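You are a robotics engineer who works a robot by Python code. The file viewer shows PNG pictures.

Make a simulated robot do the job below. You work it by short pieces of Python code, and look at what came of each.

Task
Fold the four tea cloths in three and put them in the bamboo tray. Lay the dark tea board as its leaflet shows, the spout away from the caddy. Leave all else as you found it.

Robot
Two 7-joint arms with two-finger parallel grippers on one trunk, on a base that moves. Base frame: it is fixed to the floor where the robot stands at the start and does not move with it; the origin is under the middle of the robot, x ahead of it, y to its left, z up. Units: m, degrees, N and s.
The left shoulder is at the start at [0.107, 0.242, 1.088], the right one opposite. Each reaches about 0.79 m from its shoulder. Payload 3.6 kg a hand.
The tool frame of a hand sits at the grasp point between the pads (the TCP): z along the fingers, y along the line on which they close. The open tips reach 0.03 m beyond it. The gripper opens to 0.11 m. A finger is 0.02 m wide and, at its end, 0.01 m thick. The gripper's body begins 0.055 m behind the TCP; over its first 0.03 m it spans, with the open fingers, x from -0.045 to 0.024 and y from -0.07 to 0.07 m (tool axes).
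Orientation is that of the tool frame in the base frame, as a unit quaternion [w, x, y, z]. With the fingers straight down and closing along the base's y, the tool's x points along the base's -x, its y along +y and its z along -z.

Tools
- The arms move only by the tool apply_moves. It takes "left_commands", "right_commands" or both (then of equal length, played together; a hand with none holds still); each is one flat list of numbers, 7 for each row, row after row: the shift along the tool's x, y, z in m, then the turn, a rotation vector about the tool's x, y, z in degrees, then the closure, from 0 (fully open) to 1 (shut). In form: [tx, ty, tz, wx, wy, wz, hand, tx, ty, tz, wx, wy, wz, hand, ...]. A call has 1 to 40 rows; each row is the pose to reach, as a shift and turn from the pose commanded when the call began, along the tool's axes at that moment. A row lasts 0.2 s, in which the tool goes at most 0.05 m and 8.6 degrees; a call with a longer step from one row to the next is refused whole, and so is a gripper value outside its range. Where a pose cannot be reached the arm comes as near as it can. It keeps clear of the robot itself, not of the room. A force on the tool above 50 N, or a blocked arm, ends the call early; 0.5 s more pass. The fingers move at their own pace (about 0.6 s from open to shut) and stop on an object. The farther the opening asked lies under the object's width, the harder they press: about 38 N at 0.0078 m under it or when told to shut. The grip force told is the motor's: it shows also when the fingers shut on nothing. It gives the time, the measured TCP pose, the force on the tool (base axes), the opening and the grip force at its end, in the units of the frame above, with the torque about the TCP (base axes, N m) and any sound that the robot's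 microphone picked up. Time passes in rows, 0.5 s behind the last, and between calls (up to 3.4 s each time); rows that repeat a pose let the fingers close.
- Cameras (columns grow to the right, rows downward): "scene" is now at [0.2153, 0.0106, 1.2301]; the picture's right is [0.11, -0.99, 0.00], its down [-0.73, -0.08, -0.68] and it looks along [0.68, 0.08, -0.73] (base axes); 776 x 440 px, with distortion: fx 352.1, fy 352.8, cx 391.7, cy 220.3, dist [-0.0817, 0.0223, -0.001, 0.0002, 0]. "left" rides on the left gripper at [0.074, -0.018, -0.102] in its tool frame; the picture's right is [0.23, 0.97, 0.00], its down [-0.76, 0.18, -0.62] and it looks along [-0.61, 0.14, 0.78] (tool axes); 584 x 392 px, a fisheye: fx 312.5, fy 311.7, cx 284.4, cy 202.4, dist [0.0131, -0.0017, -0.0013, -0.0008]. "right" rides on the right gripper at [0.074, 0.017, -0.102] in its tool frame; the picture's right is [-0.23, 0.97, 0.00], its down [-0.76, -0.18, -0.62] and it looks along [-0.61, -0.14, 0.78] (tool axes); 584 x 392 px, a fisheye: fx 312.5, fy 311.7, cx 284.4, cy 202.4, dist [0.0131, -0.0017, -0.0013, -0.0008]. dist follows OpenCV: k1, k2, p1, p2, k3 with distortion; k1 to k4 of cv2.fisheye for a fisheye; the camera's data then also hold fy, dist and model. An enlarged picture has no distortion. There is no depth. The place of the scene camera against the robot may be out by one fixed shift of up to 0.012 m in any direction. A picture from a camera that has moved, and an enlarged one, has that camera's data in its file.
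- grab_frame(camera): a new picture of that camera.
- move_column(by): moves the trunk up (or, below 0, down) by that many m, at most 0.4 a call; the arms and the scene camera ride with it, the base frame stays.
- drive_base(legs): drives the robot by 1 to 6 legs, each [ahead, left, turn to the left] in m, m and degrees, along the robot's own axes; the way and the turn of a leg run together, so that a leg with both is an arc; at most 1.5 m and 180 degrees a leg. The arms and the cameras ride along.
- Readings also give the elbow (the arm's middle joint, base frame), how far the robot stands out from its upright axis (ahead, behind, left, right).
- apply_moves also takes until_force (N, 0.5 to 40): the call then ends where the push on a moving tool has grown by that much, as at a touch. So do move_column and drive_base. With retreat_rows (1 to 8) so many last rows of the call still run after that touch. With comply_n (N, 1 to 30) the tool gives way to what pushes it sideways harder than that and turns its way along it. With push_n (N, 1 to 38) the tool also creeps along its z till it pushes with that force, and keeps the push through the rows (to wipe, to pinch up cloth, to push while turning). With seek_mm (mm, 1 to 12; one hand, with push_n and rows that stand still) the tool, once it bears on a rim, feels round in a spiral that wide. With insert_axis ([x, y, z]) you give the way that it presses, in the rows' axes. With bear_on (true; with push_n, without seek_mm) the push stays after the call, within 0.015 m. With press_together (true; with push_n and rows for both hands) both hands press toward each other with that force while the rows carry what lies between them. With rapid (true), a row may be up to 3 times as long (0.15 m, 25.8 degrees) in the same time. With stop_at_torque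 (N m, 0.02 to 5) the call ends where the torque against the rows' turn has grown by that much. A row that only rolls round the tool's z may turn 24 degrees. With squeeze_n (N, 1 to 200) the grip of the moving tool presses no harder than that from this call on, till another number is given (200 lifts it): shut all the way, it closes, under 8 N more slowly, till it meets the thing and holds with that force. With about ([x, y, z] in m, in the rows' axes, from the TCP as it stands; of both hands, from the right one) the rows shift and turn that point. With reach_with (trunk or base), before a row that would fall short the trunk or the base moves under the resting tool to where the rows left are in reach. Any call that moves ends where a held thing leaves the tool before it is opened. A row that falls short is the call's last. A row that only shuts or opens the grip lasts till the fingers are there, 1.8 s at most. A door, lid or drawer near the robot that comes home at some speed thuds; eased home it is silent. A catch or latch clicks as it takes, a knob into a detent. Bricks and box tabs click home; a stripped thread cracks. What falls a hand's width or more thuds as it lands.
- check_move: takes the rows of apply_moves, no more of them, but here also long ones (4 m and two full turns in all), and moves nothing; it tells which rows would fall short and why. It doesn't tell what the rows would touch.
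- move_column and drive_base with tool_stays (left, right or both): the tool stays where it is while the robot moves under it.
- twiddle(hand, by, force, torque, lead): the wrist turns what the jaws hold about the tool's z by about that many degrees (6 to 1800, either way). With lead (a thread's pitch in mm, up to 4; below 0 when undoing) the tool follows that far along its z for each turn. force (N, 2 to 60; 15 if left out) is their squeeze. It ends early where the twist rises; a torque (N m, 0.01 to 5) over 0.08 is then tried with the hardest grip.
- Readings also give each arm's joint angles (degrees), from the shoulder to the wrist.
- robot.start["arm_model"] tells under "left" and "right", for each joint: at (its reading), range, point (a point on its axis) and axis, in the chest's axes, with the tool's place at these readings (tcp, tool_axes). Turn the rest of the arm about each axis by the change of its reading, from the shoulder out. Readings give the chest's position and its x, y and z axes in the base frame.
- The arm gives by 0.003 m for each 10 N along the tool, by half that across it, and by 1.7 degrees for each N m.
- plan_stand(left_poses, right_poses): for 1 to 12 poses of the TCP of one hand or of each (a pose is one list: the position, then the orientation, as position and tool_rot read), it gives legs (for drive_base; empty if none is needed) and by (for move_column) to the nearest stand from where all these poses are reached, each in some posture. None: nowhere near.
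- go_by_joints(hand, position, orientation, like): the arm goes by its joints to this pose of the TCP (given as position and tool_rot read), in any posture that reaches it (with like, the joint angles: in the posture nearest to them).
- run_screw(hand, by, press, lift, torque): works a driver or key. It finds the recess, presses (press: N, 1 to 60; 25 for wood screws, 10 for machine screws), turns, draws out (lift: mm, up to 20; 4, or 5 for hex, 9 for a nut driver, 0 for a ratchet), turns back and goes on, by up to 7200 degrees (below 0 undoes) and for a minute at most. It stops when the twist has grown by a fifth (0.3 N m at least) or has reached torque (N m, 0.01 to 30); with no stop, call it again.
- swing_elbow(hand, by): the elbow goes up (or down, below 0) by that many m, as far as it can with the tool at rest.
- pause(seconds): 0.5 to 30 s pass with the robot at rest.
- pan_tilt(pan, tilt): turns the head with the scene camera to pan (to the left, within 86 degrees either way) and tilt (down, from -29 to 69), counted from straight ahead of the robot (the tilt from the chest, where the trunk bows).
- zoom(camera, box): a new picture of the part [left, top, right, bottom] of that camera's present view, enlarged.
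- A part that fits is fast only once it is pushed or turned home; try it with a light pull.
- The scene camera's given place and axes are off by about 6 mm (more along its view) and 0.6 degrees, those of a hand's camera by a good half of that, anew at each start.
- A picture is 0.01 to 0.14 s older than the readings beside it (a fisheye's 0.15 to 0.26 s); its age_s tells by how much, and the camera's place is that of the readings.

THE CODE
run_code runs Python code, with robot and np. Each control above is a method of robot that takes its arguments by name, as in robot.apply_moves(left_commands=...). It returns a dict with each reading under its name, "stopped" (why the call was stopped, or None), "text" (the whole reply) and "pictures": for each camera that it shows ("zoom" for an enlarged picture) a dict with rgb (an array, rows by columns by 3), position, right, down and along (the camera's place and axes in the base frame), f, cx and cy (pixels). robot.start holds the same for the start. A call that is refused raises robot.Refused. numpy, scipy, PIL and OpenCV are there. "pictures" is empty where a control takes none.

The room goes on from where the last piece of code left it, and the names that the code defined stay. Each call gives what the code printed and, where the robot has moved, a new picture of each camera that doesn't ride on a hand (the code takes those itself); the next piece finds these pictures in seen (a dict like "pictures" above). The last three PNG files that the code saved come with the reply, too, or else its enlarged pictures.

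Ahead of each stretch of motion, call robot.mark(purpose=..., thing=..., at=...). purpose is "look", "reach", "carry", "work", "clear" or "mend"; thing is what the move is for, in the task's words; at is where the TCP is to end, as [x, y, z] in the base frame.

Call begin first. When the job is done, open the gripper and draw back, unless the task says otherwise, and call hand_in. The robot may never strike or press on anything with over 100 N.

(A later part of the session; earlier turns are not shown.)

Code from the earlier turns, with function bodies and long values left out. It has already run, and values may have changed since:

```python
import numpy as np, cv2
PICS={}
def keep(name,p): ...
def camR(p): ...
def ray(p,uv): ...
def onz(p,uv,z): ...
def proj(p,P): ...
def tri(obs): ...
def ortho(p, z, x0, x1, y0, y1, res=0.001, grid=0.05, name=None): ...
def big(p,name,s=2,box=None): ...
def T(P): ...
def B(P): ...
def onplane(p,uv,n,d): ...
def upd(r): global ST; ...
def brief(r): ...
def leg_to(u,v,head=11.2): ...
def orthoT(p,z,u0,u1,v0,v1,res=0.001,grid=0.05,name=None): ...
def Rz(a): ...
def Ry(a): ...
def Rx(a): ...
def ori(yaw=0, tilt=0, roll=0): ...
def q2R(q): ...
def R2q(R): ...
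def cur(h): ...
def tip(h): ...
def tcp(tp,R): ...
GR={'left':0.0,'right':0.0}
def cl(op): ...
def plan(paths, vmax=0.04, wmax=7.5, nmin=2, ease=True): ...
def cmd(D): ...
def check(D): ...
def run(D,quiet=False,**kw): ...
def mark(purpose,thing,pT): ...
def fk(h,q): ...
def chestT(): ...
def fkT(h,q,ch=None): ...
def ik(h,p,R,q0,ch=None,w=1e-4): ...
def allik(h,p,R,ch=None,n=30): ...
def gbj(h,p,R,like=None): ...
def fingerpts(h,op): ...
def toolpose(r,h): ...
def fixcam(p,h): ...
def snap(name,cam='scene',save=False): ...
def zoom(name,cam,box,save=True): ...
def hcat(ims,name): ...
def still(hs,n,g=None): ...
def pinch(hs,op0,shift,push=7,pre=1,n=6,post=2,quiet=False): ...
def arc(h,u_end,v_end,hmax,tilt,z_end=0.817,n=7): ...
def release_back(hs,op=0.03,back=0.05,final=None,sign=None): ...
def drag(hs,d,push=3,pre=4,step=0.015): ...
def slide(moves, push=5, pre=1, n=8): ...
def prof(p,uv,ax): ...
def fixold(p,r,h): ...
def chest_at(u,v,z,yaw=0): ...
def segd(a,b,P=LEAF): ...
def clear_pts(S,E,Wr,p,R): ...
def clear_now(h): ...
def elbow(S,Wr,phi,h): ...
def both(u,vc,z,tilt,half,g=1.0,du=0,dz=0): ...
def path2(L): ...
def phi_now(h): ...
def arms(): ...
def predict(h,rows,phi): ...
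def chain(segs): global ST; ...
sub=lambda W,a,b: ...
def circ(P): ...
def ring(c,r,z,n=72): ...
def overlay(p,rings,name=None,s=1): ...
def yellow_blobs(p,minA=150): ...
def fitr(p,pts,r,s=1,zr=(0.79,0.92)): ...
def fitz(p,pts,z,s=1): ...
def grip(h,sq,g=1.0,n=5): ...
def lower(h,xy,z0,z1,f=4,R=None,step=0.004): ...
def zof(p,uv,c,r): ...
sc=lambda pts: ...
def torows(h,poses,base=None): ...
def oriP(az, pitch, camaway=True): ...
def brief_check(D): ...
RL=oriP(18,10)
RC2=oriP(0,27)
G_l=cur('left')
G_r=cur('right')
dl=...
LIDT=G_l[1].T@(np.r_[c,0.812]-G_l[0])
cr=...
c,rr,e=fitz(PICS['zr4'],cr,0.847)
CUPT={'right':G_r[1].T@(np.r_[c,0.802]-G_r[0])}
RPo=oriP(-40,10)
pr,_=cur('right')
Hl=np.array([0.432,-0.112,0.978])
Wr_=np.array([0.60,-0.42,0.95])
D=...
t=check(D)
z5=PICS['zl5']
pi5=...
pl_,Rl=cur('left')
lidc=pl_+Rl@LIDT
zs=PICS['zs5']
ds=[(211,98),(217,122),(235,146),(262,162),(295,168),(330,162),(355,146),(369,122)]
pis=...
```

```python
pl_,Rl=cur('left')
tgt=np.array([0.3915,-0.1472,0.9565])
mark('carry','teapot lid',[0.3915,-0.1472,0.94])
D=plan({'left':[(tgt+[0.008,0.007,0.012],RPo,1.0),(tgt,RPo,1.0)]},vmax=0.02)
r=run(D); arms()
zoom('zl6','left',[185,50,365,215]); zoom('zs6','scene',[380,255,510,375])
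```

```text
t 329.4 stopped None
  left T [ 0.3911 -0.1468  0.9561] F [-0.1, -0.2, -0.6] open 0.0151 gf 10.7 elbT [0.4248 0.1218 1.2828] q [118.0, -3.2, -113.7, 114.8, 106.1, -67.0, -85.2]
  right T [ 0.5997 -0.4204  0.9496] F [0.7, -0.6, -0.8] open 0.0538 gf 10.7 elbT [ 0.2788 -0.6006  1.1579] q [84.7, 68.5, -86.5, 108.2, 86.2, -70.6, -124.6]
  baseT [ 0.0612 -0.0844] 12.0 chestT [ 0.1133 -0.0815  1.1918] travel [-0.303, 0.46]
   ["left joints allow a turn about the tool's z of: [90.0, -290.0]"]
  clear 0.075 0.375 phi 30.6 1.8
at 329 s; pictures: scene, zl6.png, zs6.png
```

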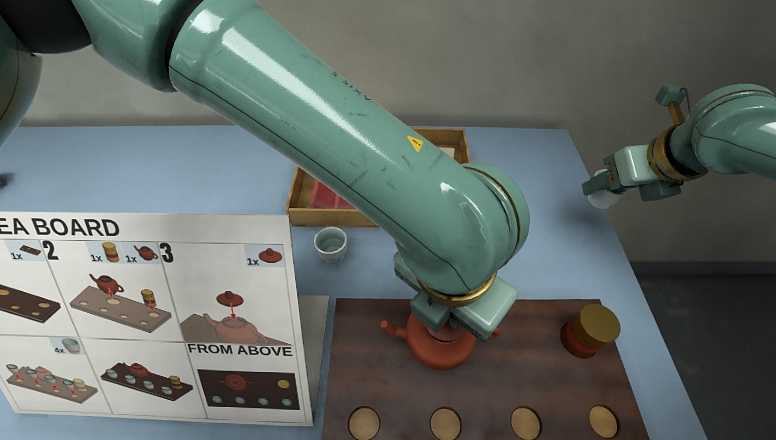

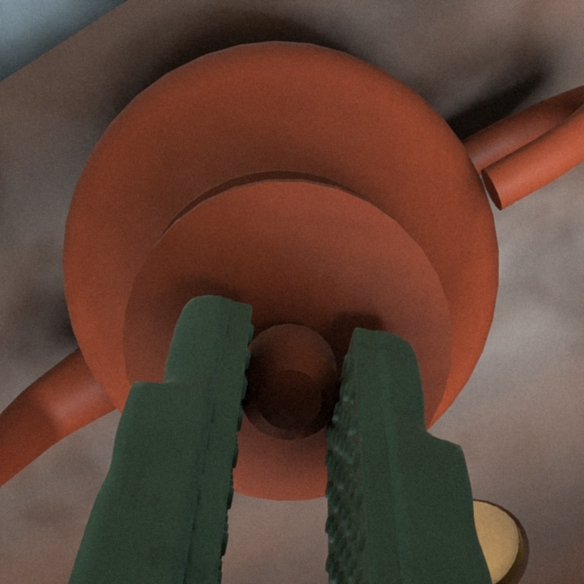

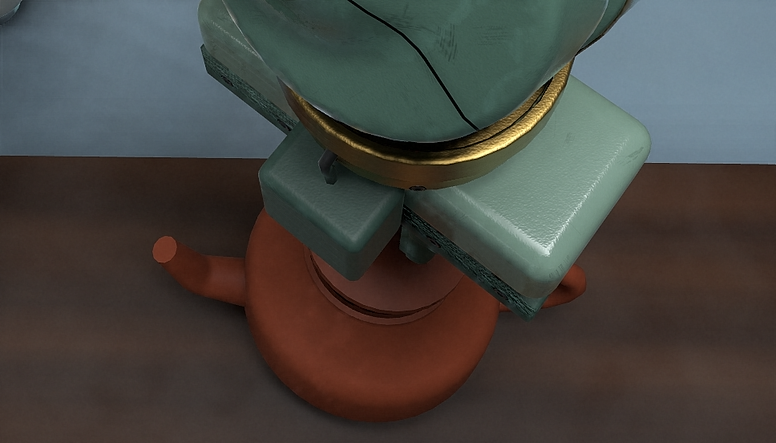

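```python
zs=PICS['zs6']; zl6=PICS['zl6']
ds=[(313,256),(326,281),(350,301),(385,311),(420,307),(447,293),(463,278)]
print(fitz(zs,ds,0.9055))
pl_,Rl=cur('left'); lidc=pl_+Rl@LIDT; print(lidc)
a=overlay(zs,[ring((0.3986,-0.1452),0.0288,0.9055),ring((0.3986,-0.1452),0.028,0.886)],s=2)[380:760,480:1060]
b=overlay(zl6,[ring(lidc,0.0288,lidc[2]),ring(lidc,0.028,lidc[2]-0.0195),ring(lidc,0.028,lidc[2]-0.0225)],s=2)[250:630,200:960]
hcat([a,b],'ov')
hcat([cv2.resize(zs['rgb'],None,fx=2,fy=2,interpolation=cv2.INTER_CUBIC)[380:760,480:1060],cv2.resize(zl6['rgb'],None,fx=2,fy=2,interpolation=cv2.INTER_CUBIC)[250:630,200:960]],'ov2')
```

```text
(array([ 0.3972, -0.145 ]), np.float64(0.028751268793789878), 0.0005325703518134495)
[ 0.3933 -0.1505  0.9157]
at 329 s; pictures: ov.png, ov2.png
```

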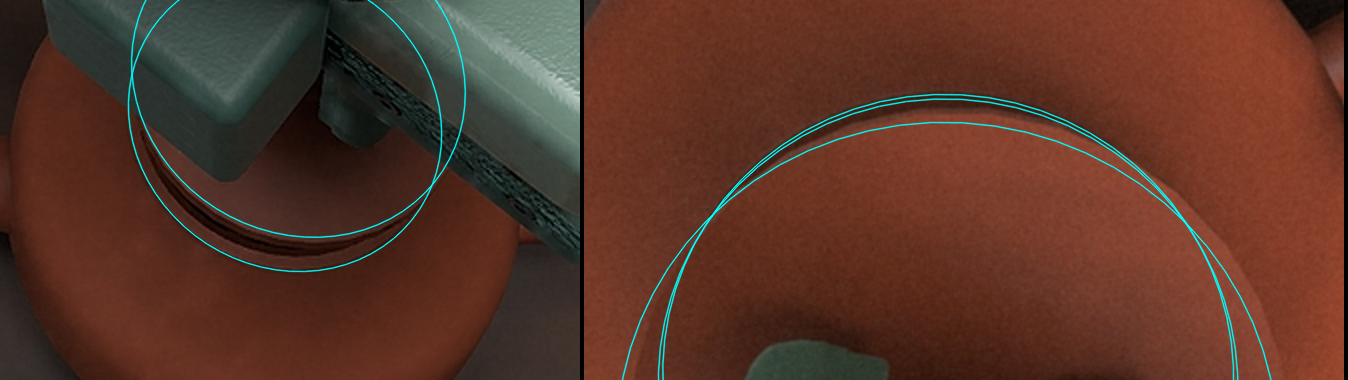

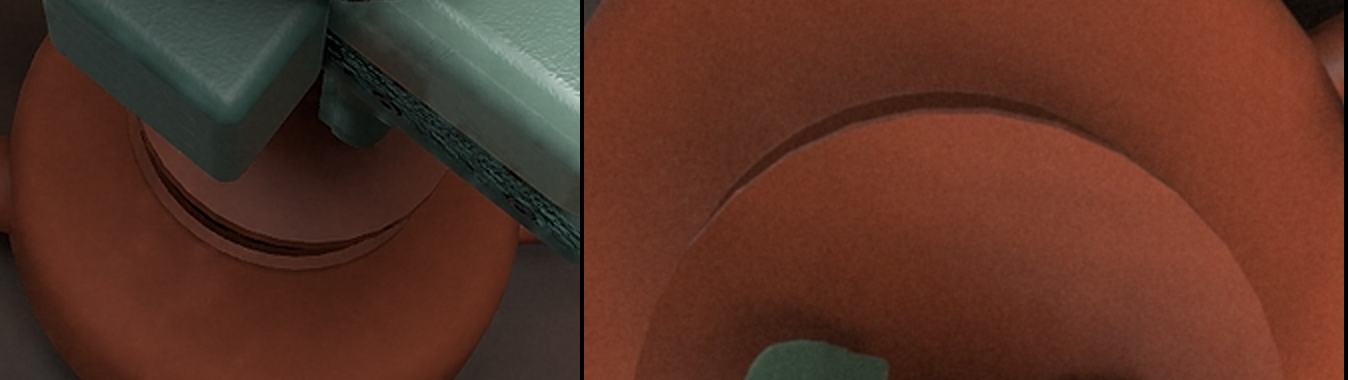

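```python
r=lower('left',(0.3919,-0.1461),0.953,0.928,f=3,R=RPo,step=0.0035)
print(T(np.array(r['left_wrist_force'])),T(np.array(r['left_ft_torque'])),[l for l in r['text'].split('\n') if 'sound' in l or 'heard' in l])
zoom('zl7','left',[185,50,365,215]); zoom('zs7','scene',[400,290,490,375])
```

```text
t 331.3 stopped stopped in row 7 (left hand): the force on the tool changed by as much as was asked; the commanded pose now lies on the row's line, as far along as the tool got
  left T [ 0.3922 -0.1462  0.9402] F [0.0, -0.1, -0.3] open 0.0151 gf 10.4 elbT [0.4279 0.1172 1.2721] q [116.1, -4.1, -115.3, 113.8, 104.0, -66.6, -84.9]
  right T [ 0.5995 -0.4201  0.9496] F [0.5, -0.8, -0.8] open 0.0538 gf 11.2 elbT [ 0.2788 -0.6006  1.1579] q [84.7, 68.5, -86.5, 108.2, 86.2, -70.6, -124.6]
  baseT [ 0.0612 -0.0844] 12.0 chestT [ 0.1133 -0.0813  1.1918] travel [-0.305, 0.458]
   ["left joints allow a turn about the tool's z of: [90.0, -280.0]", "stopped in row 7 (left hand): the force on the tool changed by as much as was asked; the commanded pose now lies on the row's line, as far along as the tool got"]
[-0.0194 -0.0981 -0.3   ] [0.0235 0.0157 0.01  ] []
at 331 s; pictures: scene, zl7.png, zs7.png
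```

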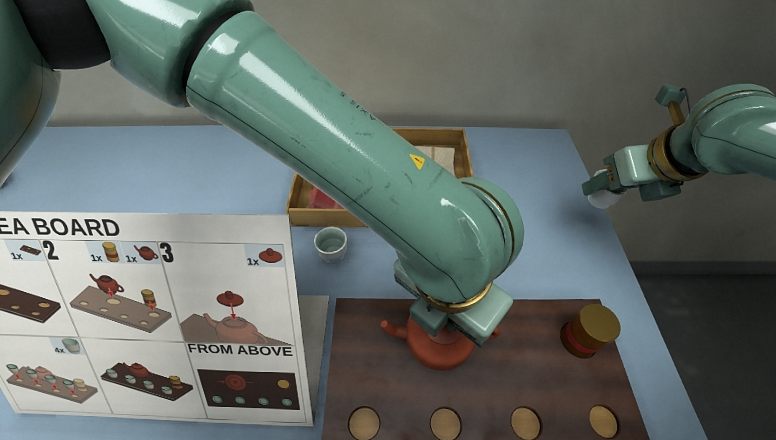

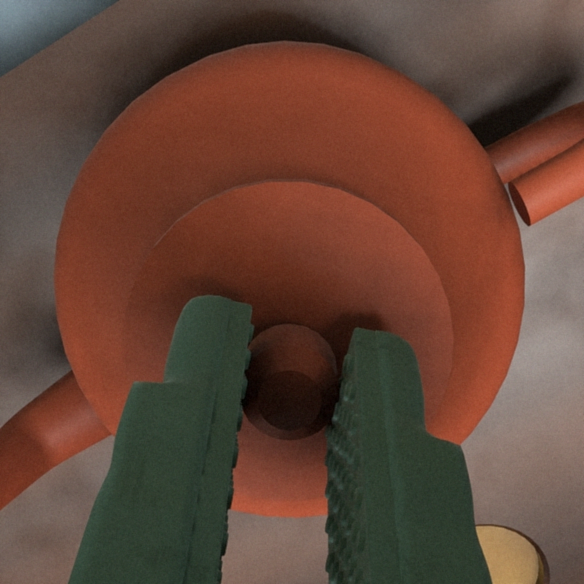

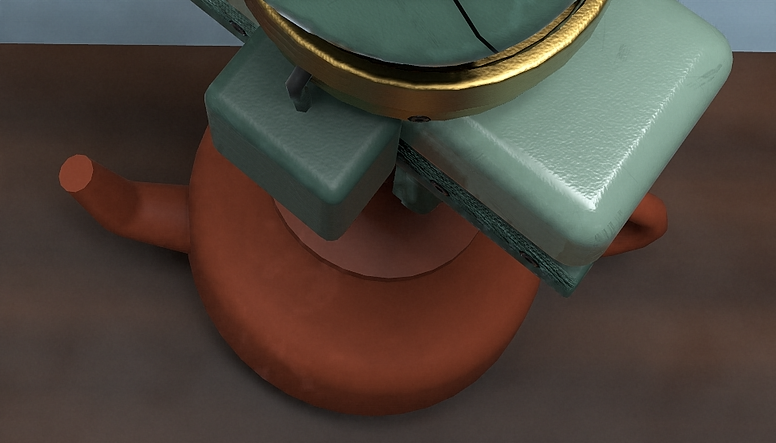

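```python
cc=[(178,265),(187,222),(215,197),(255,191),(305,203),(355,236),(402,287),(425,340),(424,395),(400,428),(350,441),(295,430),(240,390),(196,330)]
print(fitz(PICS['zl5c'],cc,0.848),fitr(PICS['zl5c'],cc,0.0268))
pl_,Rl=cur('left'); RV=oriP(0,0)
c1pre=np.array([0.552,0.024,0.905])
D=chain([({'left':[(pl_+[0,0,0.022],RPo,cl(0.04)),(np.array([0.47,-0.125,0.975]),oriP(-30,7),cl(0.055)),(np.array([0.545,-0.04,0.95]),oriP(-12,3),cl(0.075)),(c1pre,RV,cl(0.08))]},dict(vmax=0.032))])
D={'left':[(pl_,RPo,cl(0.03)),(pl_,RPo,cl(0.04))]+[(p,R,min(g,cl(0.04))) for p,R,g in D['left']]}
print(predict('left',D['left'],25), predict('left',[(np.array([0.554,0.027,0.845]),RV,0)],25)); t=check(D); print(t)
if t.startswith('every'):
    mark('reach','tea cup',c1pre)
    r=run(D); arms()
    snap('l8','left'); zoom('zl8','left',[185,60,365,220]); zoom('zs8','scene',[370,285,515,380])
```

```text
(array([0.5523, 0.0211]), np.float64(0.027129300345093053), 0.0007599024774620038) (array([0.5515, 0.0191]), 0.8509, 0.0008)
[0.074, 0.074, 0.075, 0.073, 0.065, 0.06, 0.056, 0.056, 0.062, 0.061, 0.057, 0.058, 0.059] [0.033]
every row is in reach
t 334.2 stopped None
  left T [0.5522 0.0249 0.9034] F [-0.1, -0.5, 0.0] open 0.079 gf 0.0 elbT [0.427  0.2468 1.2342] q [110.0, 19.5, -124.0, 93.4, 120.7, -70.0, -94.3]
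  right T [ 0.5997 -0.4204  0.9496] F [0.5, -0.4, -0.7] open 0.0538 gf 10.1 elbT [ 0.2788 -0.6006  1.1579] q [84.9, 68.6, -86.4, 108.3, 86.3, -70.7, -124.5]
  baseT [ 0.0612 -0.0844] 12.0 chestT [ 0.1137 -0.0814  1.1911] travel [-0.305, 0.458]
   ["left joints allow a turn about the tool's z of: [90.0, -280.0]"]
  clear 0.06 0.376 phi 29.7 1.7
at 334 s; pictures: scene, zl8.png, zs8.png
```

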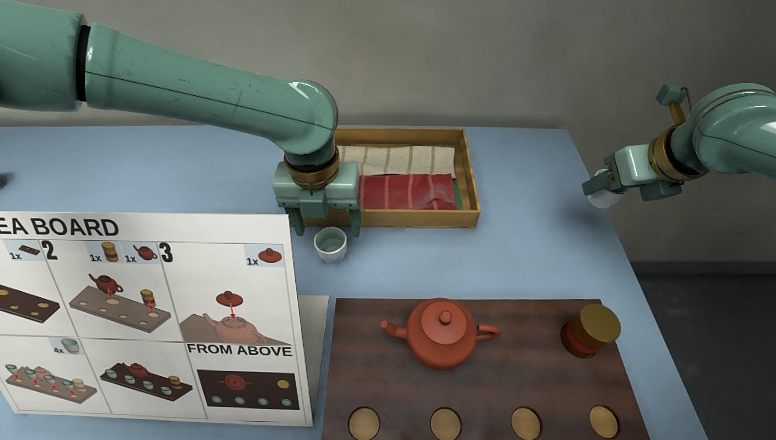

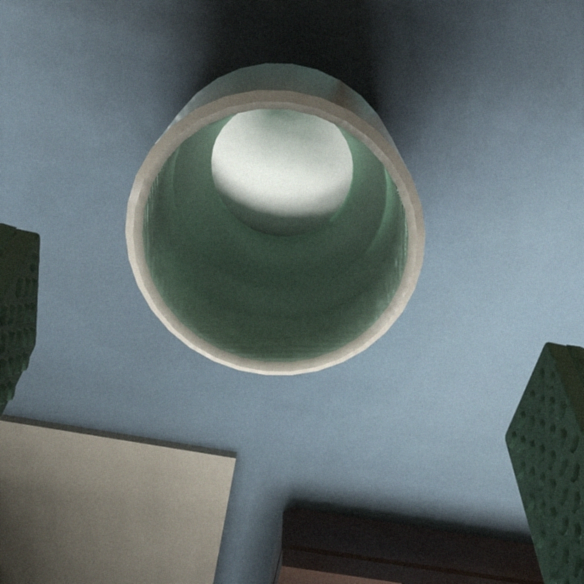

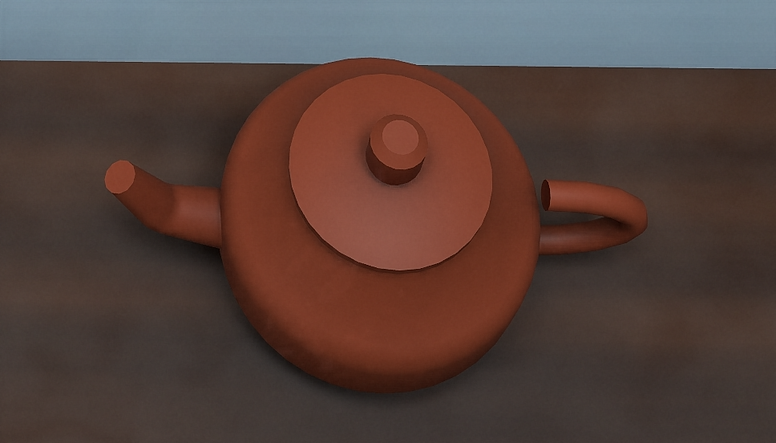

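```python
cc=[(126,232),(140,165),(190,114),(270,90),(350,108),(405,160),(426,232),(410,302),(360,354),(280,375),(200,356),(145,302)]
c,rr,e=fitz(PICS['zl8'],cc,0.848); print(c,rr,e,fitr(PICS['zl8'],cc,0.0268))
g=np.array([c[0],c[1],0.846])
D=plan({'left':[(g+[0,0,0.025],RV,cl(0.078)),(g,RV,cl(0.072))]},vmax=0.02)
print(predict('left',D['left'],28))
if abs(c[0]-0.553)<0.008 and abs(c[1]-0.025)<0.008:
    mark('reach','tea cup',g)
    D['left']+= [(g,RV,1.0)]*4
    r=run(D,squeeze_n=12); arms(); G_l=cur('left')
    zoom('zl9','left',[185,100,365,260])
```

```text
[0.5562 0.0264] 0.02693551575211665 0.0003073682982308243 (array([0.5565, 0.0265]), 0.8488, 0.0003)
[0.061, 0.057, 0.049, 0.041, 0.038]
t 337.7 stopped None
  left T [0.5562 0.0257 0.8464] F [0.8, 0.0, 1.1] open 0.0535 gf 10.4 elbT [0.4335 0.2332 1.1968] q [103.1, 16.8, -126.3, 88.0, 114.4, -65.1, -95.5]
  right T [ 0.5997 -0.4202  0.9496] F [0.6, -0.6, -1.0] open 0.0538 gf 10.7 elbT [ 0.2788 -0.6006  1.1579] q [84.8, 68.6, -86.5, 108.3, 86.3, -70.7, -124.6]
  baseT [ 0.0612 -0.0844] 12.0 chestT [ 0.1136 -0.0813  1.1913] travel [-0.305, 0.458]
   ["left joints allow a turn about the tool's z of: [80.0, -280.0]"]
  clear 0.04 0.375 phi 30.4 1.8
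at 338 s; pictures: scene, zl9.png
```

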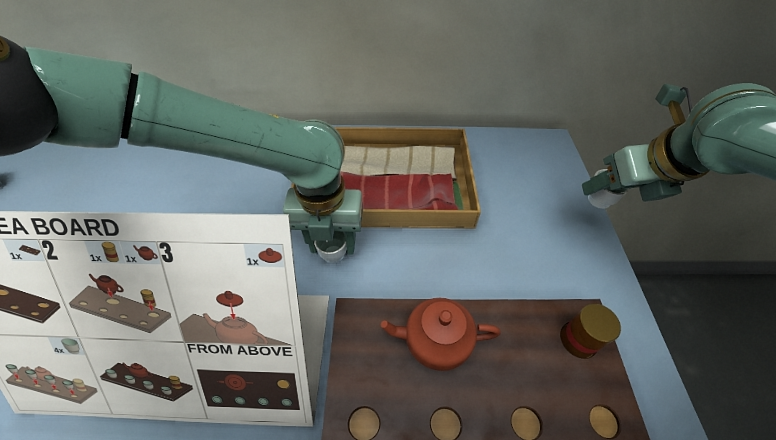

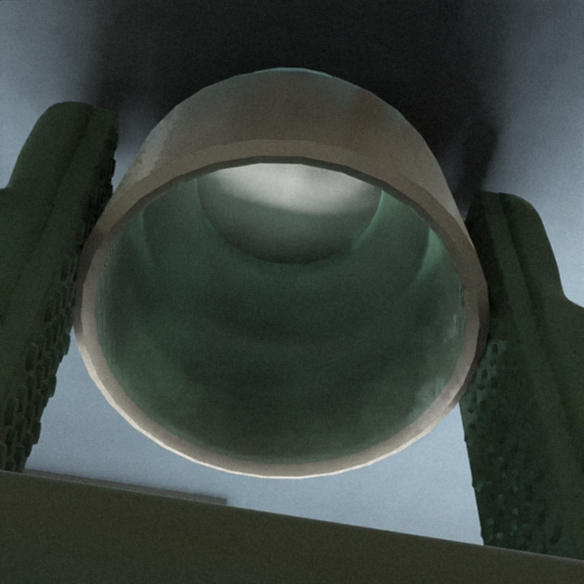

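```python
cc=[(75,315),(88,240),(135,185),(200,150),(270,139),(350,150),(420,188),(472,245),(490,310),(470,385),(420,440),(350,470),(280,478),(200,464),(130,422),(90,368)]
c,rr,e=fitz(PICS['zl9'],cc,0.848); print(c,rr,e); CUPT['left']=G_l[1].T@(np.r_[c,0.802]-G_l[0]); print(CUPT)
pl_,_=cur('left'); pr,_=cur('right')
RR=oriP(45,27); RLc=oriP(-10,0)
Pl=np.array([0.472,-0.152,0.985]); Pr=np.array([0.455,-0.425,0.968])
D=plan({'left':[(pl_+[0,-0.003,0.05],RV,1.0),(np.array([0.54,-0.06,0.965]),oriP(-5,0),1.0),(Pl,RLc,1.0)],
        'right':[(pr+[-0.02,0,0.004],oriP(15,27),1.0),(np.array([0.52,-0.423,0.963]),oriP(30,27),1.0),(Pr,RR,1.0)]},vmax=0.033)
print(predict('left',D['left'],28)); t=check(D); print(t)
if t.startswith('every'):
    mark('carry','tea cup',Pl)
    r=run(D); arms()
    snap('l10','left'); snap('r10','right'); hcat([PICS['l10']['rgb'],PICS['r10']['rgb']],'h2')
```

```text
[0.5554 0.0232] 0.026925092198502303 0.00022814630980105138
{'right': array([-0.0142,  0.0013,  0.0417]), 'left': array([-0.0009,  0.0026,  0.0444])}
[0.044, 0.061, 0.062, 0.062, 0.06, 0.057, 0.058, 0.065, 0.078, 0.084]
every row is in reach
t 340.2 stopped None
  left T [ 0.4719 -0.152   0.985 ] F [0.3, -0.6, -1.2] open 0.0535 gf 10.5 elbT [0.4223 0.11   1.2869] q [118.9, -5.3, -114.6, 90.5, 134.2, -77.1, -83.0]
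  right T [ 0.4544 -0.4254  0.9679] F [0.8, -0.3, -0.9] open 0.0538 gf 11.0 elbT [ 0.1504 -0.6355  1.189 ] q [81.1, 93.7, -84.6, 129.5, 104.8, -62.7, -172.5]
  baseT [ 0.0612 -0.0844] 12.0 chestT [ 0.1134 -0.0816  1.192 ] travel [-0.305, 0.458]
   ["left joints allow a turn about the tool's z of: [130.0, -280.0]", "right joints allow a turn about the tool's z of: [340.0, 0.0]"]
  clear 0.084 0.4 phi 33.2 6.7
at 340 s; pictures: scene, h2.png
```

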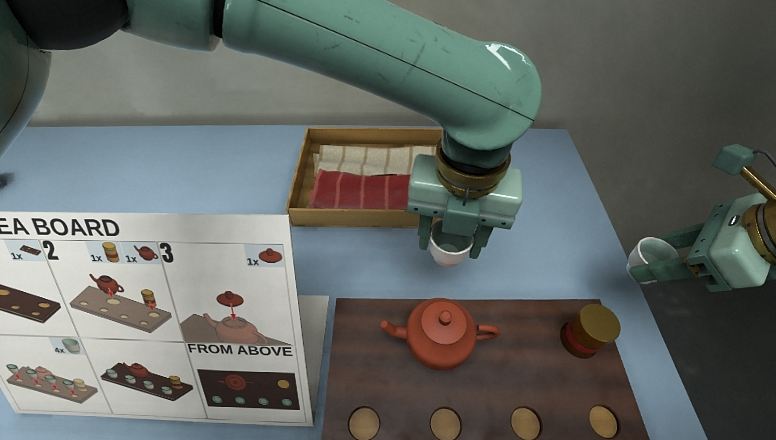

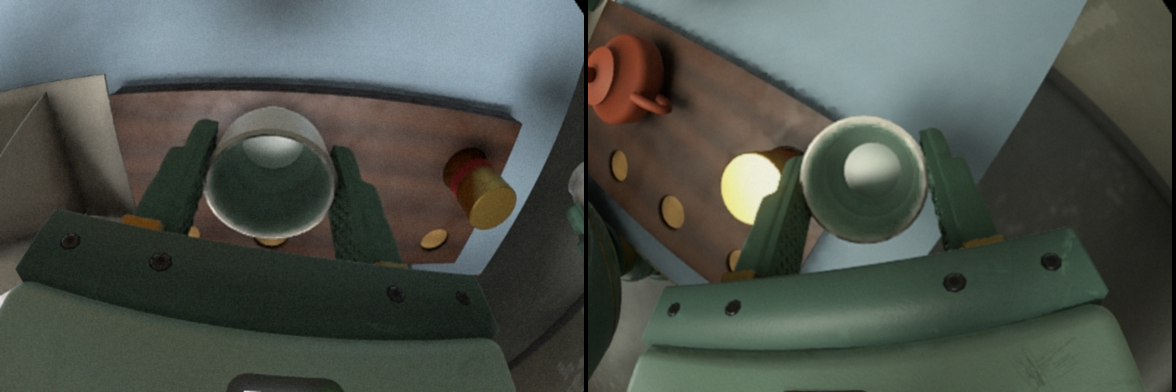

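```python
mark('carry','tea cups',[0.284,-0.15,0.985])
r=robot.drive_base(legs=[[-0.19,0.0026,0]]); brief(r); arms()
snap('l11','left'); snap('r11','right'); hcat([PICS['l11']['rgb'],PICS['r11']['rgb']],'h2'); snap('s11')
for h,n in (('left','l11'),('right','r11'),('scene','s11')):
    print(h)
    for b in yellow_blobs(PICS[n],100): print('  ',len(b),fitz(PICS[n],b,0.8225))
```

```text
t 342.1 stopped None
  left T [ 0.2777 -0.1534  0.9853] F [0.3, -0.3, -0.2] open 0.0535 gf 10.9 elbT [0.2296 0.1086 1.2869] q [118.8, -5.3, -114.6, 90.3, 134.1, -77.1, -83.0]
  right T [ 0.2594 -0.427   0.9686] F [0.8, -0.3, -0.8] open 0.0538 gf 10.4 elbT [-0.0454 -0.6353  1.1891] q [81.2, 93.6, -84.6, 129.4, 104.9, -62.8, -172.5]
  baseT [-0.1323 -0.0825] 11.8 chestT [-0.0809 -0.0812  1.1921] travel [-0.305, 0.458]
  clear 0.146 0.426 phi 33.1 6.6
left
   92 (array([ 0.2871, -0.3654]), np.float64(0.01835619805110089), 0.0016005062518077047)
   116 (array([ 0.2857, -0.2599]), np.float64(0.018928726168543717), 0.0010823549009647791)
   114 (array([ 0.2822, -0.0498]), np.float64(0.018658261898506667), 0.0014347775352561848)
   129 (array([ 0.2834, -0.1553]), np.float64(0.01817792949947545), 0.00338089542591875)
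   111 (array([ 0.398 , -0.4373]), np.float64(0.025397796051466765), 0.010062055532280277)
right
   130 (array([ 0.2859, -0.3593]), np.float64(0.019706569666978722), 0.001525012375058244)
   114 (array([ 0.283 , -0.2553]), np.float64(0.019899193728241883), 0.0029840971359698133)
   78 (array([ 0.2803, -0.1478]), np.float64(0.017640008392404347), 0.0024610556730939696)
scene
   60 (array([ 0.2857, -0.2508]), np.float64(0.017289364844091097), 0.0014905917714651794)
   64 (array([ 0.2847, -0.1479]), np.float64(0.016289426315724463), 0.0038433989695128776)
   59 (array([ 0.2864, -0.3533]), np.float64(0.017073179872370205), 0.0016568969047210773)
   61 (array([ 0.2855, -0.0445]), np.float64(0.017350419709553075), 0.0012628626577421698)
   308 (array([ 0.6869, -0.0344]), np.float64(0.10889624420468672), 0.06901153216884547)
   82 (array([0.8679, 0.0644]), np.float64(0.0366522904798631), 0.021611847331372322)
at 342 s; pictures: scene, h2.png
```

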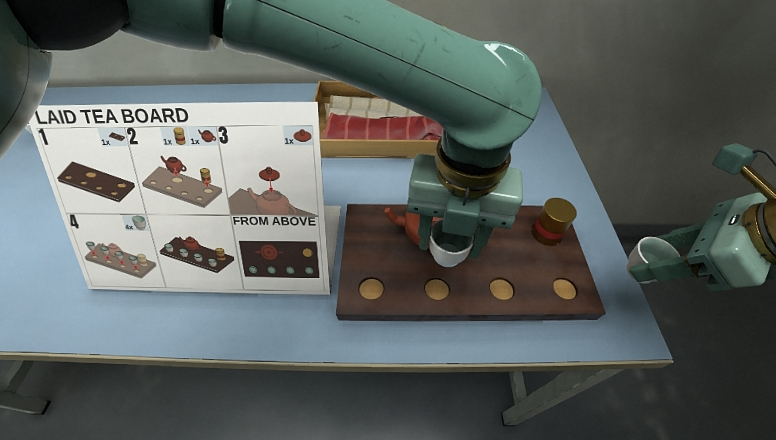

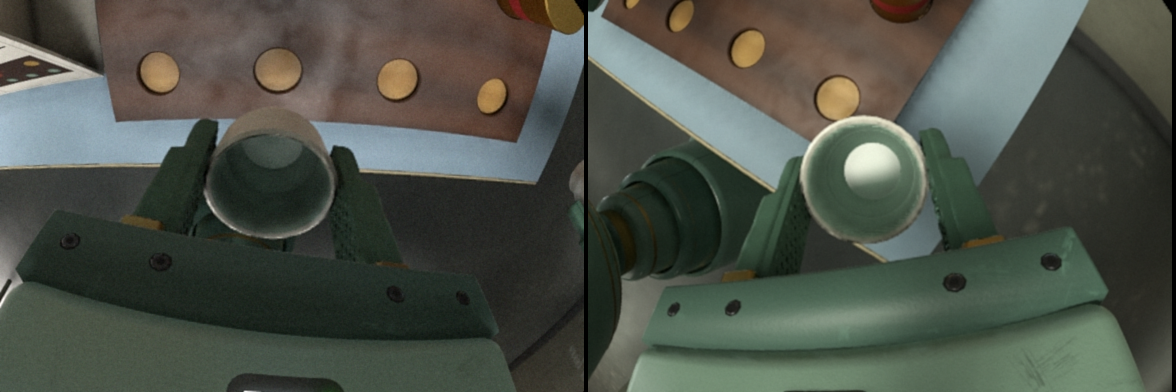

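```python
a=zoom('rl','left',[238,30,318,110],False); b=zoom('rr','right',[210,58,290,138],False); hcat([a['rgb'],b['rgb']],'h2')
a=zoom('cl_','left',[185,100,365,260],False); b=zoom('cr_','right',[195,105,365,255],False); hcat([a['rgb'],b['rgb']],'h3')
a=zoom('sa','scene',[410,215,490,305],False); b=zoom('sb','scene',[545,225,695,310],False); hcat([a['rgb'],b['rgb']],'h4')
```

```text
at 342 s; pictures: h2.png, h3.png, h4.png
```

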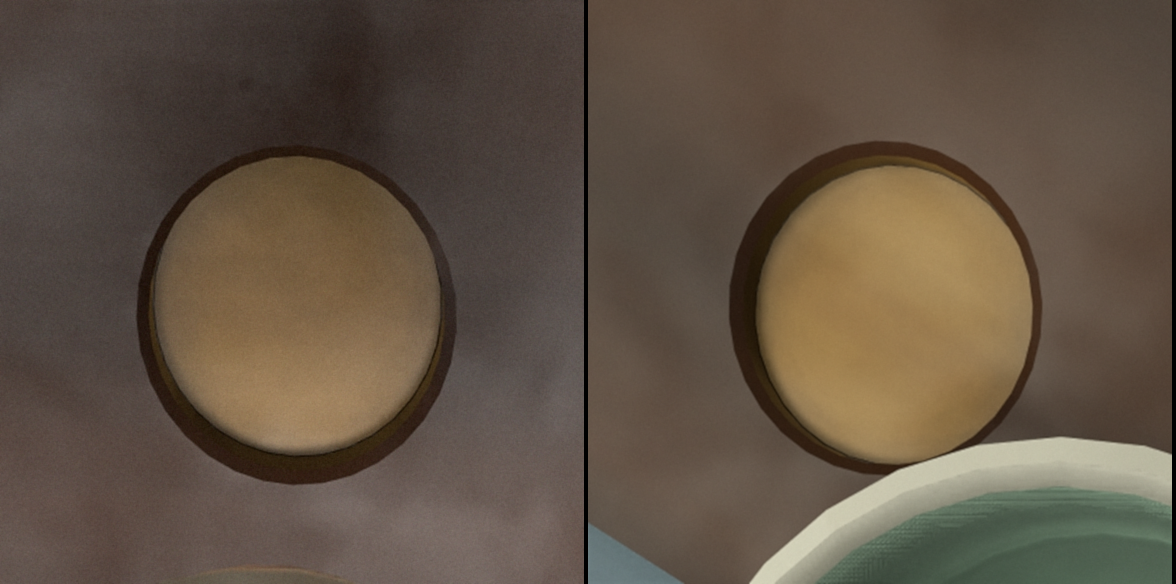

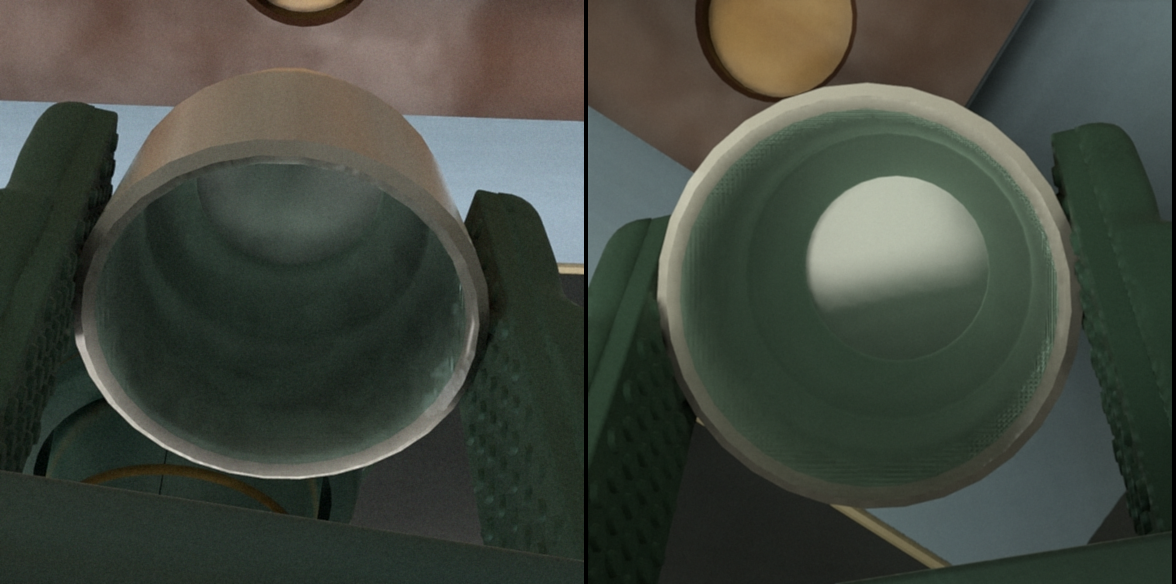

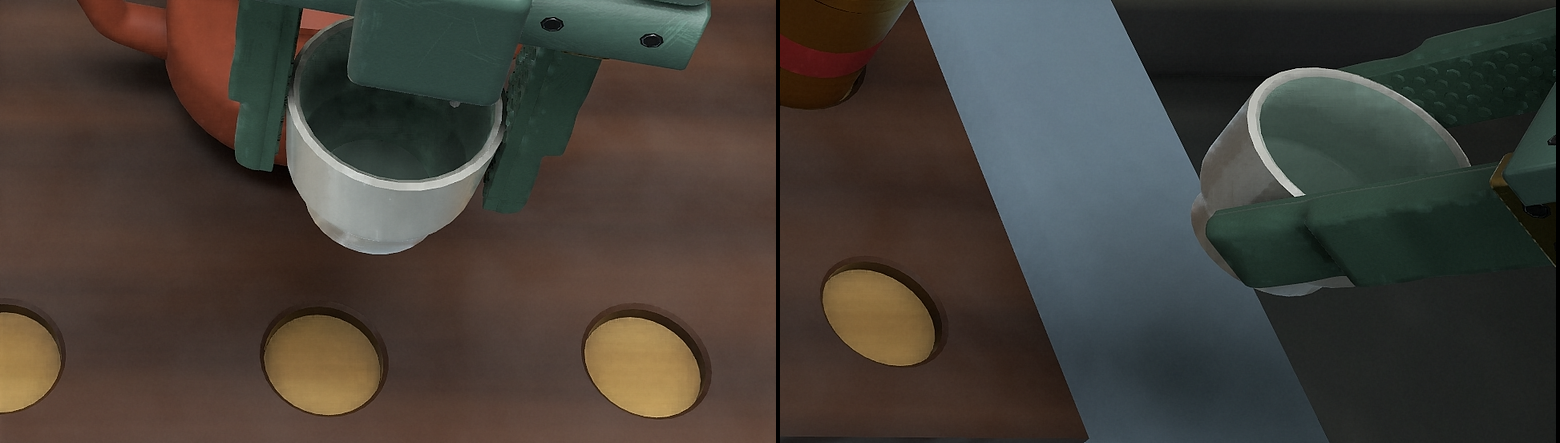

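```python
ol=[(137,313),(157,232),(215,168),(296,145),(378,168),(436,232),(456,313),(437,395),(378,461),(296,485),(215,461),(157,396)]
orr=[(141,305),(160,226),(218,163),(297,141),(376,163),(433,226),(453,305),(434,387),(395,433),(297,474),(218,451),(162,390)]
for z in (0.829,0.833,0.837): print(z,fitz(PICS['rl'],ol,z),fitz(PICS['rr'],orr,z))
sa=[(260,358),(275,322),(320,305),(365,320),(388,360),(375,400),(330,416),(282,399)]
print('scene recess2',fitz(PICS['sa'],sa,0.829))
ft=[(322,232),(345,248),(378,254),(408,249),(428,234)]
print('scene foot L',fitr(PICS['sa'],ft,0.018,zr=(0.85,1.0)))
rm=[(288,100),(300,140),(340,172),(410,191),(470,175),(497,145),(503,110),(310,42)]
print('scene rim L',fitr(PICS['sa'],rm,0.0269,zr=(0.85,1.05)))
for h in ('left','right'):
    p,R=cur(h); print(h,'cup bottom',p+R@CUPT[h])
print('cup L now',fitz(PICS['cl_'],cc,cur('left')[0][2]+0.0016))
```

```text
0.829 (array([ 0.2837, -0.1554]), np.float64(0.020925668170579444), 0.00017644000388138473) (array([ 0.2849, -0.3598]), np.float64(0.02070326225350205), 0.0004049424835179706)
0.833 (array([ 0.2847, -0.1555]), np.float64(0.020601223713978514), 0.00017370436931538058) (array([ 0.285 , -0.3608]), np.float64(0.020389572557571154), 0.0003988069149807663)
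0.837 (array([ 0.2857, -0.1555]), np.float64(0.020276779257378395), 0.0001709687347482558) (array([ 0.2851, -0.3619]), np.float64(0.020075882861636873), 0.00039267134643918705)
scene recess2 (array([ 0.2833, -0.1485]), np.float64(0.0199763720189967), 0.0005756388517703867)
scene foot L (array([ 0.2748, -0.149 ]), 0.9396, 0.0002)
scene rim L (array([ 0.2795, -0.1507]), 0.9763, 0.0005)
left cup bottom [ 0.2765 -0.1556  0.9409]
right cup bottom [ 0.2647 -0.4234  0.925 ]
cup L now (array([ 0.2766, -0.1559]), np.float64(0.02693654018653138), 0.0002221865932491851)
at 342 s; pictures: none, as the robot has not moved
```

```python
RR=oriP(35,27)
RECS={'left':np.array([0.2845,-0.1553]),'right':np.array([0.285,-0.3605])}; RH={'left':RLc,'right':RR}
def over(h,z): return np.r_[RECS[h],z]-RH[h]@CUPT[h]
D=plan({'left':[(over('left',0.885),RLc,1.0),(over('left',0.845),RLc,1.0)],'right':[(over('right',0.885)+[-0.003,-0.01,0],oriP(37,27),1.0),(over('right',0.845),RR,1.0)]},vmax=0.025)
D2={h:w+[(over(h,0.82),RH[h],1.0)] for h,w in D.items()}
t=check(D2); print(t)
if t.startswith('every'):
    mark('carry','tea cups',over('right',0.823))
    r=run(D); arms()
    p=snap('s12'); ims=[]
    for h in ('left','right'):
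        x=proj(p,B(np.array([[0.284,RECS[h][1]+0.007,0.845]])))[0]; ims.append(zoom('s'+h,'scene',[x[0]-45,x[1]-30,x[0]+45,x[1]+30],False)['rgb'])
    hcat(ims,'h2')
```

```text
every row is in reach
t 343.8 stopped None
  left T [ 0.2861 -0.1536  0.8892] F [0.2, -0.3, -0.3] open 0.0535 gf 10.3 elbT [0.2408 0.094  1.222 ] q [107.0, -8.4, -121.1, 84.7, 122.6, -69.8, -84.7]
  right T [ 0.2792 -0.3624  0.8886] F [0.5, -0.4, -0.6] open 0.0538 gf 10.3 elbT [ 0.0289 -0.6204  1.148 ] q [71.3, 77.9, -89.4, 129.2, 72.5, -57.3, -139.2]
  baseT [-0.1324 -0.0824] 11.9 chestT [-0.0802 -0.0813  1.1925] travel [-0.305, 0.458]
   ["left joints allow a turn about the tool's z of: [100.0, -280.0]", "right joints allow a turn about the tool's z of: [310.0, -30.0]"]
  clear 0.108 0.348 phi 31.0 8.2
at 344 s; pictures: scene, h2.png
```

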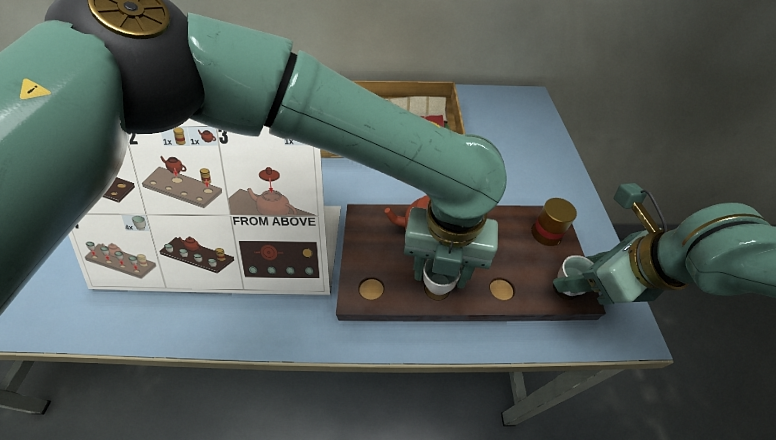

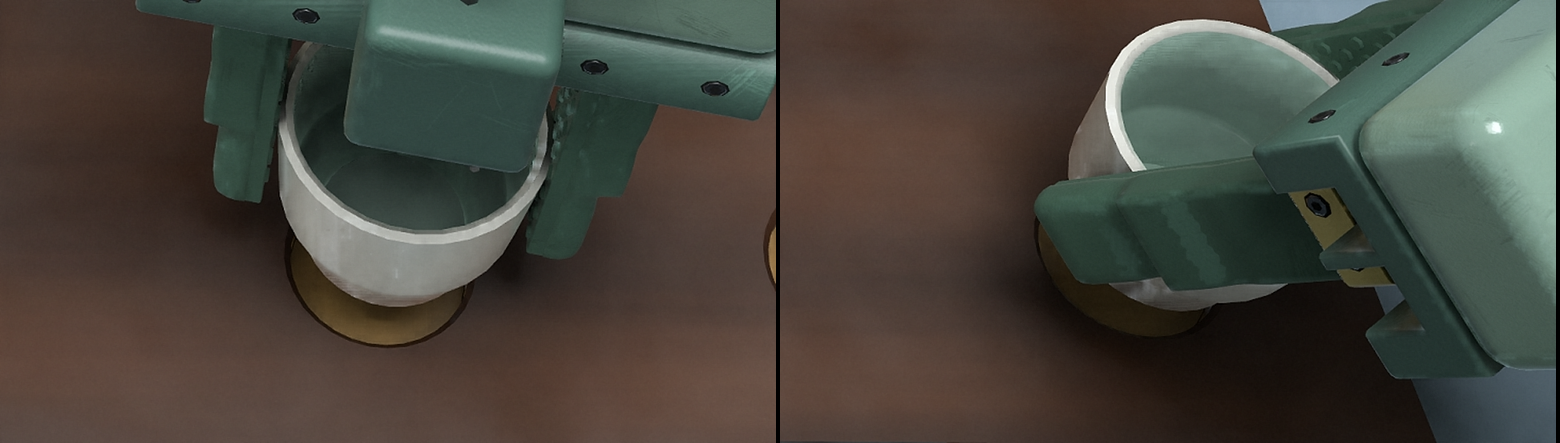

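```python
sl=PICS['sleft']; sr=PICS['sright']
rec=[(286,255),(295,295),(325,328),(385,347),(435,338),(465,312),(474,287)]
print('rec L',fitz(sl,rec,0.829))
ft=[(335,282),(360,299),(395,307),(425,303),(443,294)]
for z in (0.838,0.841,0.845): print('foot L',z,fitz(sl,ft,z))
rm=[(279,125),(288,172),(325,212),(370,236),(420,244),(475,235),(520,212),(545,178),(290,70)]
for z in (0.884,0.887,0.891): print('rim L',z,fitz(sl,rm,z))
rec=[(255,225),(262,265),(290,303),(330,327),(375,337),(415,327),(438,307)]
print('rec R',fitz(sr,rec,0.829))
rm=[(325,100),(333,60),(365,32),(420,19),(475,26),(520,48),(555,76),(332,135),(350,167)]
for z in (0.884,0.887,0.891): print('rim R',z,fitz(sr,rm,z))
ft=[(335,287),(365,303),(400,310),(430,306)]
for z in (0.838,0.841,0.845): print('foot R',z,fitz(sr,ft,z))
```

```text
rec L (array([ 0.2837, -0.1486]), np.float64(0.02039865296013004), 0.000335791570571467)
foot L 0.838 (array([ 0.2853, -0.15  ]), np.float64(0.01693925805696105), 3.3400859694710655e-05)
foot L 0.841 (array([ 0.2837, -0.1495]), np.float64(0.016834952280721644), 3.319518937269436e-05)
foot L 0.845 (array([ 0.2816, -0.149 ]), np.float64(0.016695877912446408), 3.2920962281815513e-05)
rim L 0.884 (array([ 0.2855, -0.1495]), np.float64(0.026908485979430907), 0.00076826890266617)
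rim L 0.887 (array([ 0.2838, -0.1491]), np.float64(0.026725518033061724), 0.0007630449527380734)
rim L 0.891 (array([ 0.2815, -0.1484]), np.float64(0.026481560771233613), 0.0007560796861701899)
rec R (array([ 0.2846, -0.3526]), np.float64(0.01995347027237324), 0.0002528981123357428)
rim R 0.884 (array([ 0.2842, -0.354 ]), np.float64(0.02683953711713669), 0.0003895304804318808)
rim R 0.887 (array([ 0.2824, -0.3521]), np.float64(0.02665703799802285), 0.0003868818144305841)
rim R 0.891 (array([ 0.2802, -0.3496]), np.float64(0.02641370583921468), 0.00038335025975229364)
foot R 0.838 (array([ 0.2851, -0.3554]), np.float64(0.018395339009665394), 3.126477012414461e-05)
foot R 0.841 (array([ 0.2835, -0.3537]), np.float64(0.01828206721774557), 3.1072253067331024e-05)
foot R 0.845 (array([ 0.2814, -0.3514]), np.float64(0.018131038161825448), 3.081556365767957e-05)
at 344 s; pictures: none, as the robot has not moved
```

```python
RECS['left']=np.array([0.2842,-0.1547]); RECS['right']=np.array([0.2855,-0.3603])
zs_=np.arange(0.841,0.812,-0.004)
r=run({h:[(over(h,z),RH[h],1.0) for z in zs_] for h in ('left','right')},until_force=3)
for h in ('left','right'):
    p,R=cur(h); print(h,'cup bottom',p+R@CUPT[h],T(np.array(r[h+'_wrist_force'])),T(np.array(r[h+'_ft_torque'])))
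p=snap('s13'); ims=[]
for h in ('left','right'):
    x=proj(p,B(np.array([[0.284,RECS[h][1]+0.007,0.845]])))[0]; ims.append(zoom('s'+h,'scene',[x[0]-45,x[1]-30,x[0]+45,x[1]+30],False)['rgb'])
hcat(ims,'h2')
```

```text
t 345.7 stopped stopped in row 7 (right hand): the force on the tool changed by as much as was asked; the commanded pose now lies on the row's line, as far along as the tool got
  left T [ 0.286  -0.1523  0.8686] F [0.2, -0.4, -0.4] open 0.0535 gf 10.2 elbT [0.242  0.0947 1.2061] q [104.1, -8.4, -122.1, 83.6, 119.6, -68.1, -84.9]
  right T [ 0.2799 -0.3629  0.8683] F [1.3, -0.8, -0.5] open 0.0535 gf 11.0 elbT [ 0.0324 -0.6181  1.14  ] q [68.7, 76.6, -90.2, 127.2, 67.9, -54.5, -138.5]
  baseT [-0.1323 -0.0825] 11.9 chestT [-0.0801 -0.0812  1.1925] travel [-0.306, 0.457]
   ["left joints allow a turn about the tool's z of: [90.0, -280.0]", "right joints allow a turn about the tool's z of: [310.0, -30.0]", "stopped in row 7 (right hand): the force on the tool changed by as much as was asked; the commanded pose now lies on the row's line, as far along as the tool got"]
left cup bottom [ 0.2846 -0.1549  0.8242] [ 0.1185 -0.4312 -0.4   ] [0.0647 0.0178 0.01  ]
right cup bottom [ 0.2859 -0.3603  0.8247] [ 1.1199 -1.0373 -0.5   ] [0.0489 0.0413 0.04  ]
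at 346 s; pictures: scene, h2.png
```

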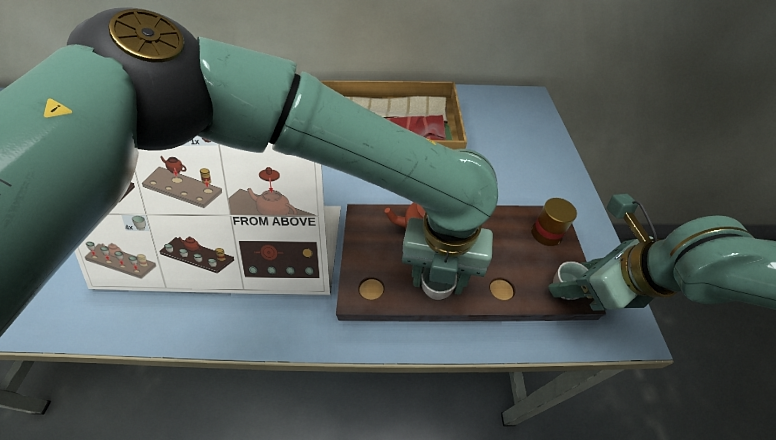

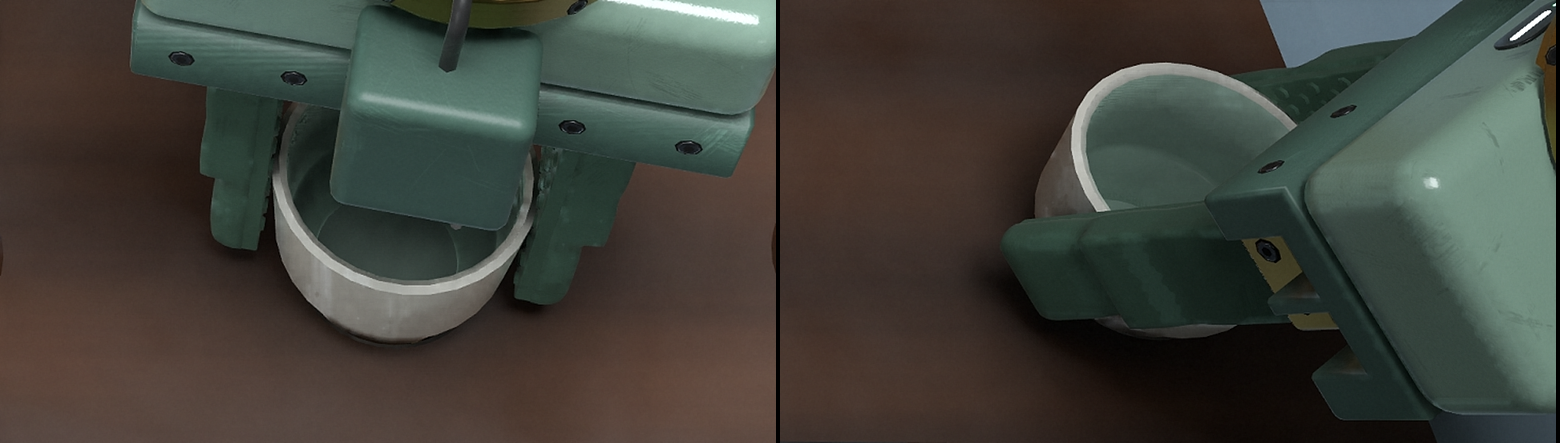

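```python
sl=PICS['sleft']; sr=PICS['sright']
rm=[(273,180),(283,222),(318,262),(362,287),(410,295),(462,287),(505,262),(530,225),(283,128)]
for z in (0.865,0.8685,0.872,0.875): print('rim L',z,fitz(sl,rm,z))
rm=[(291,140),(300,100),(330,75),(385,62),(440,70),(485,93),(515,121),(298,175),(316,209)]
for z in (0.865,0.8685,0.872,0.875): print('rim R',z,fitz(sr,rm,z))
```

```text
rim L 0.865 (array([ 0.2841, -0.1478]), np.float64(0.02654247893416735), 0.00045733498614174833)
rim L 0.8685 (array([ 0.2821, -0.1473]), np.float64(0.026340613057877642), 0.00045385677568435603)
rim L 0.872 (array([ 0.2802, -0.1468]), np.float64(0.026138747181581243), 0.0004503785652334516)
rim L 0.875 (array([ 0.2786, -0.1464]), np.float64(0.025965719287617376), 0.00044739724198545813)
rim R 0.865 (array([ 0.2855, -0.3543]), np.float64(0.02661900547539142), 0.00040965392507627194)
rim R 0.8685 (array([ 0.2835, -0.3522]), np.float64(0.026416557584990962), 0.00040653834764005706)
rim R 0.872 (array([ 0.2816, -0.3501]), np.float64(0.026214109694583213), 0.0004034227701961747)
rim R 0.875 (array([ 0.2799, -0.3483]), np.float64(0.026040582931385028), 0.00040075227525413273)
at 346 s; pictures: none, as the robot has not moved
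```

```python
pl_,Rl=cur('left'); pr,Rr=cur('right'); go=cl(0.074)
keep=dict(GR); GR['left']=GR['right']=go
D=plan({'left':[(pl_+[0,0,0.055],RLc,go),(np.array([0.32,-0.06,1.09]),oriP(0,10),go),(np.array([0.40,0.14,1.15]),oriP(12,20),cl(0.08)),(np.array([0.46,0.32,1.145]),oriP(20,20),cl(0.085))],
        'right':[(pr+[-0.010,-0.007,0.052],RR,go),(np.array([0.30,-0.33,1.02]),oriP(28,25),go),(np.array([0.35,-0.22,1.12]),oriP(18,20),cl(0.08)),(np.array([0.385,-0.12,1.145]),oriP(12,18),cl(0.085))]},vmax=0.042)
GR.update(keep)
D={h:[(*cur(h),go)]*2+w for h,w in D.items()}
print(len(D['left'])); print(predict('left',D['left'],25)); print(predict('right',D['right'],8)); t=check(D); print(t)
print(T(onz(PICS['s13'],[(330,293),(322,108)],0.802)))
```

```text
20
[0.1, 0.1, 0.104, 0.116, 0.127, 0.133, 0.136, 0.124, 0.108, 0.092, 0.077, 0.068, 0.061, 0.054, 0.048, 0.044, 0.041, 0.041, 0.041, 0.042]
[0.345, 0.345, 0.35, 0.363, 0.365, 0.36, 0.352, 0.341, 0.331, 0.318, 0.302, 0.284, 0.264, 0.243, 0.223, 0.204, 0.183, 0.163, 0.145, 0.138]
every row is in reach
[[0.2875 0.0235 0.802 ]
 [0.7982 0.1054 0.802 ]]
at 346 s; pictures: scene
```

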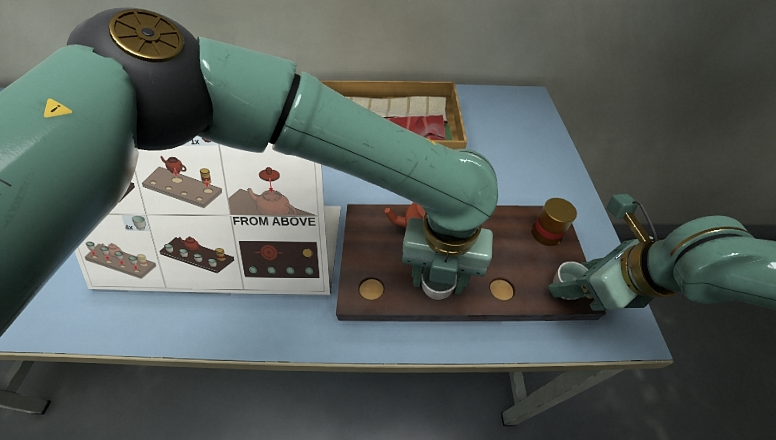

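```python
mark('clear','tea cups',[0.46,0.32,1.145])
D={h:[w[0]]+w for h,w in D.items()}
r=run(D); arms()
zoom('zb','scene',[320,185,620,335])
```

```text
t 351.1 stopped None
  left T [0.4592 0.3213 1.1441] F [-0.2, -0.4, 0.1] open 0.084 gf 0.1 elbT [0.121  0.3847 1.308 ] q [134.3, 49.5, -122.7, 79.1, 126.0, -90.9, -108.9]
  right T [ 0.3848 -0.119   1.1449] F [0.5, -0.5, -0.2] open 0.0837 gf 0.1 elbT [ 0.2316 -0.4006  1.279 ] q [114.8, 20.4, -86.6, 94.4, 125.3, -109.3, -81.7]
  baseT [-0.1324 -0.0824] 11.9 chestT [-0.0803 -0.0808  1.1929] travel [-0.306, 0.457]
   ["left joints allow a turn about the tool's z of: [70.0, -290.0]", "right joints allow a turn about the tool's z of: [300.0, -120.0]"]
  clear 0.041 0.137 phi 17.0 4.8
at 351 s; pictures: scene, zb.png
```

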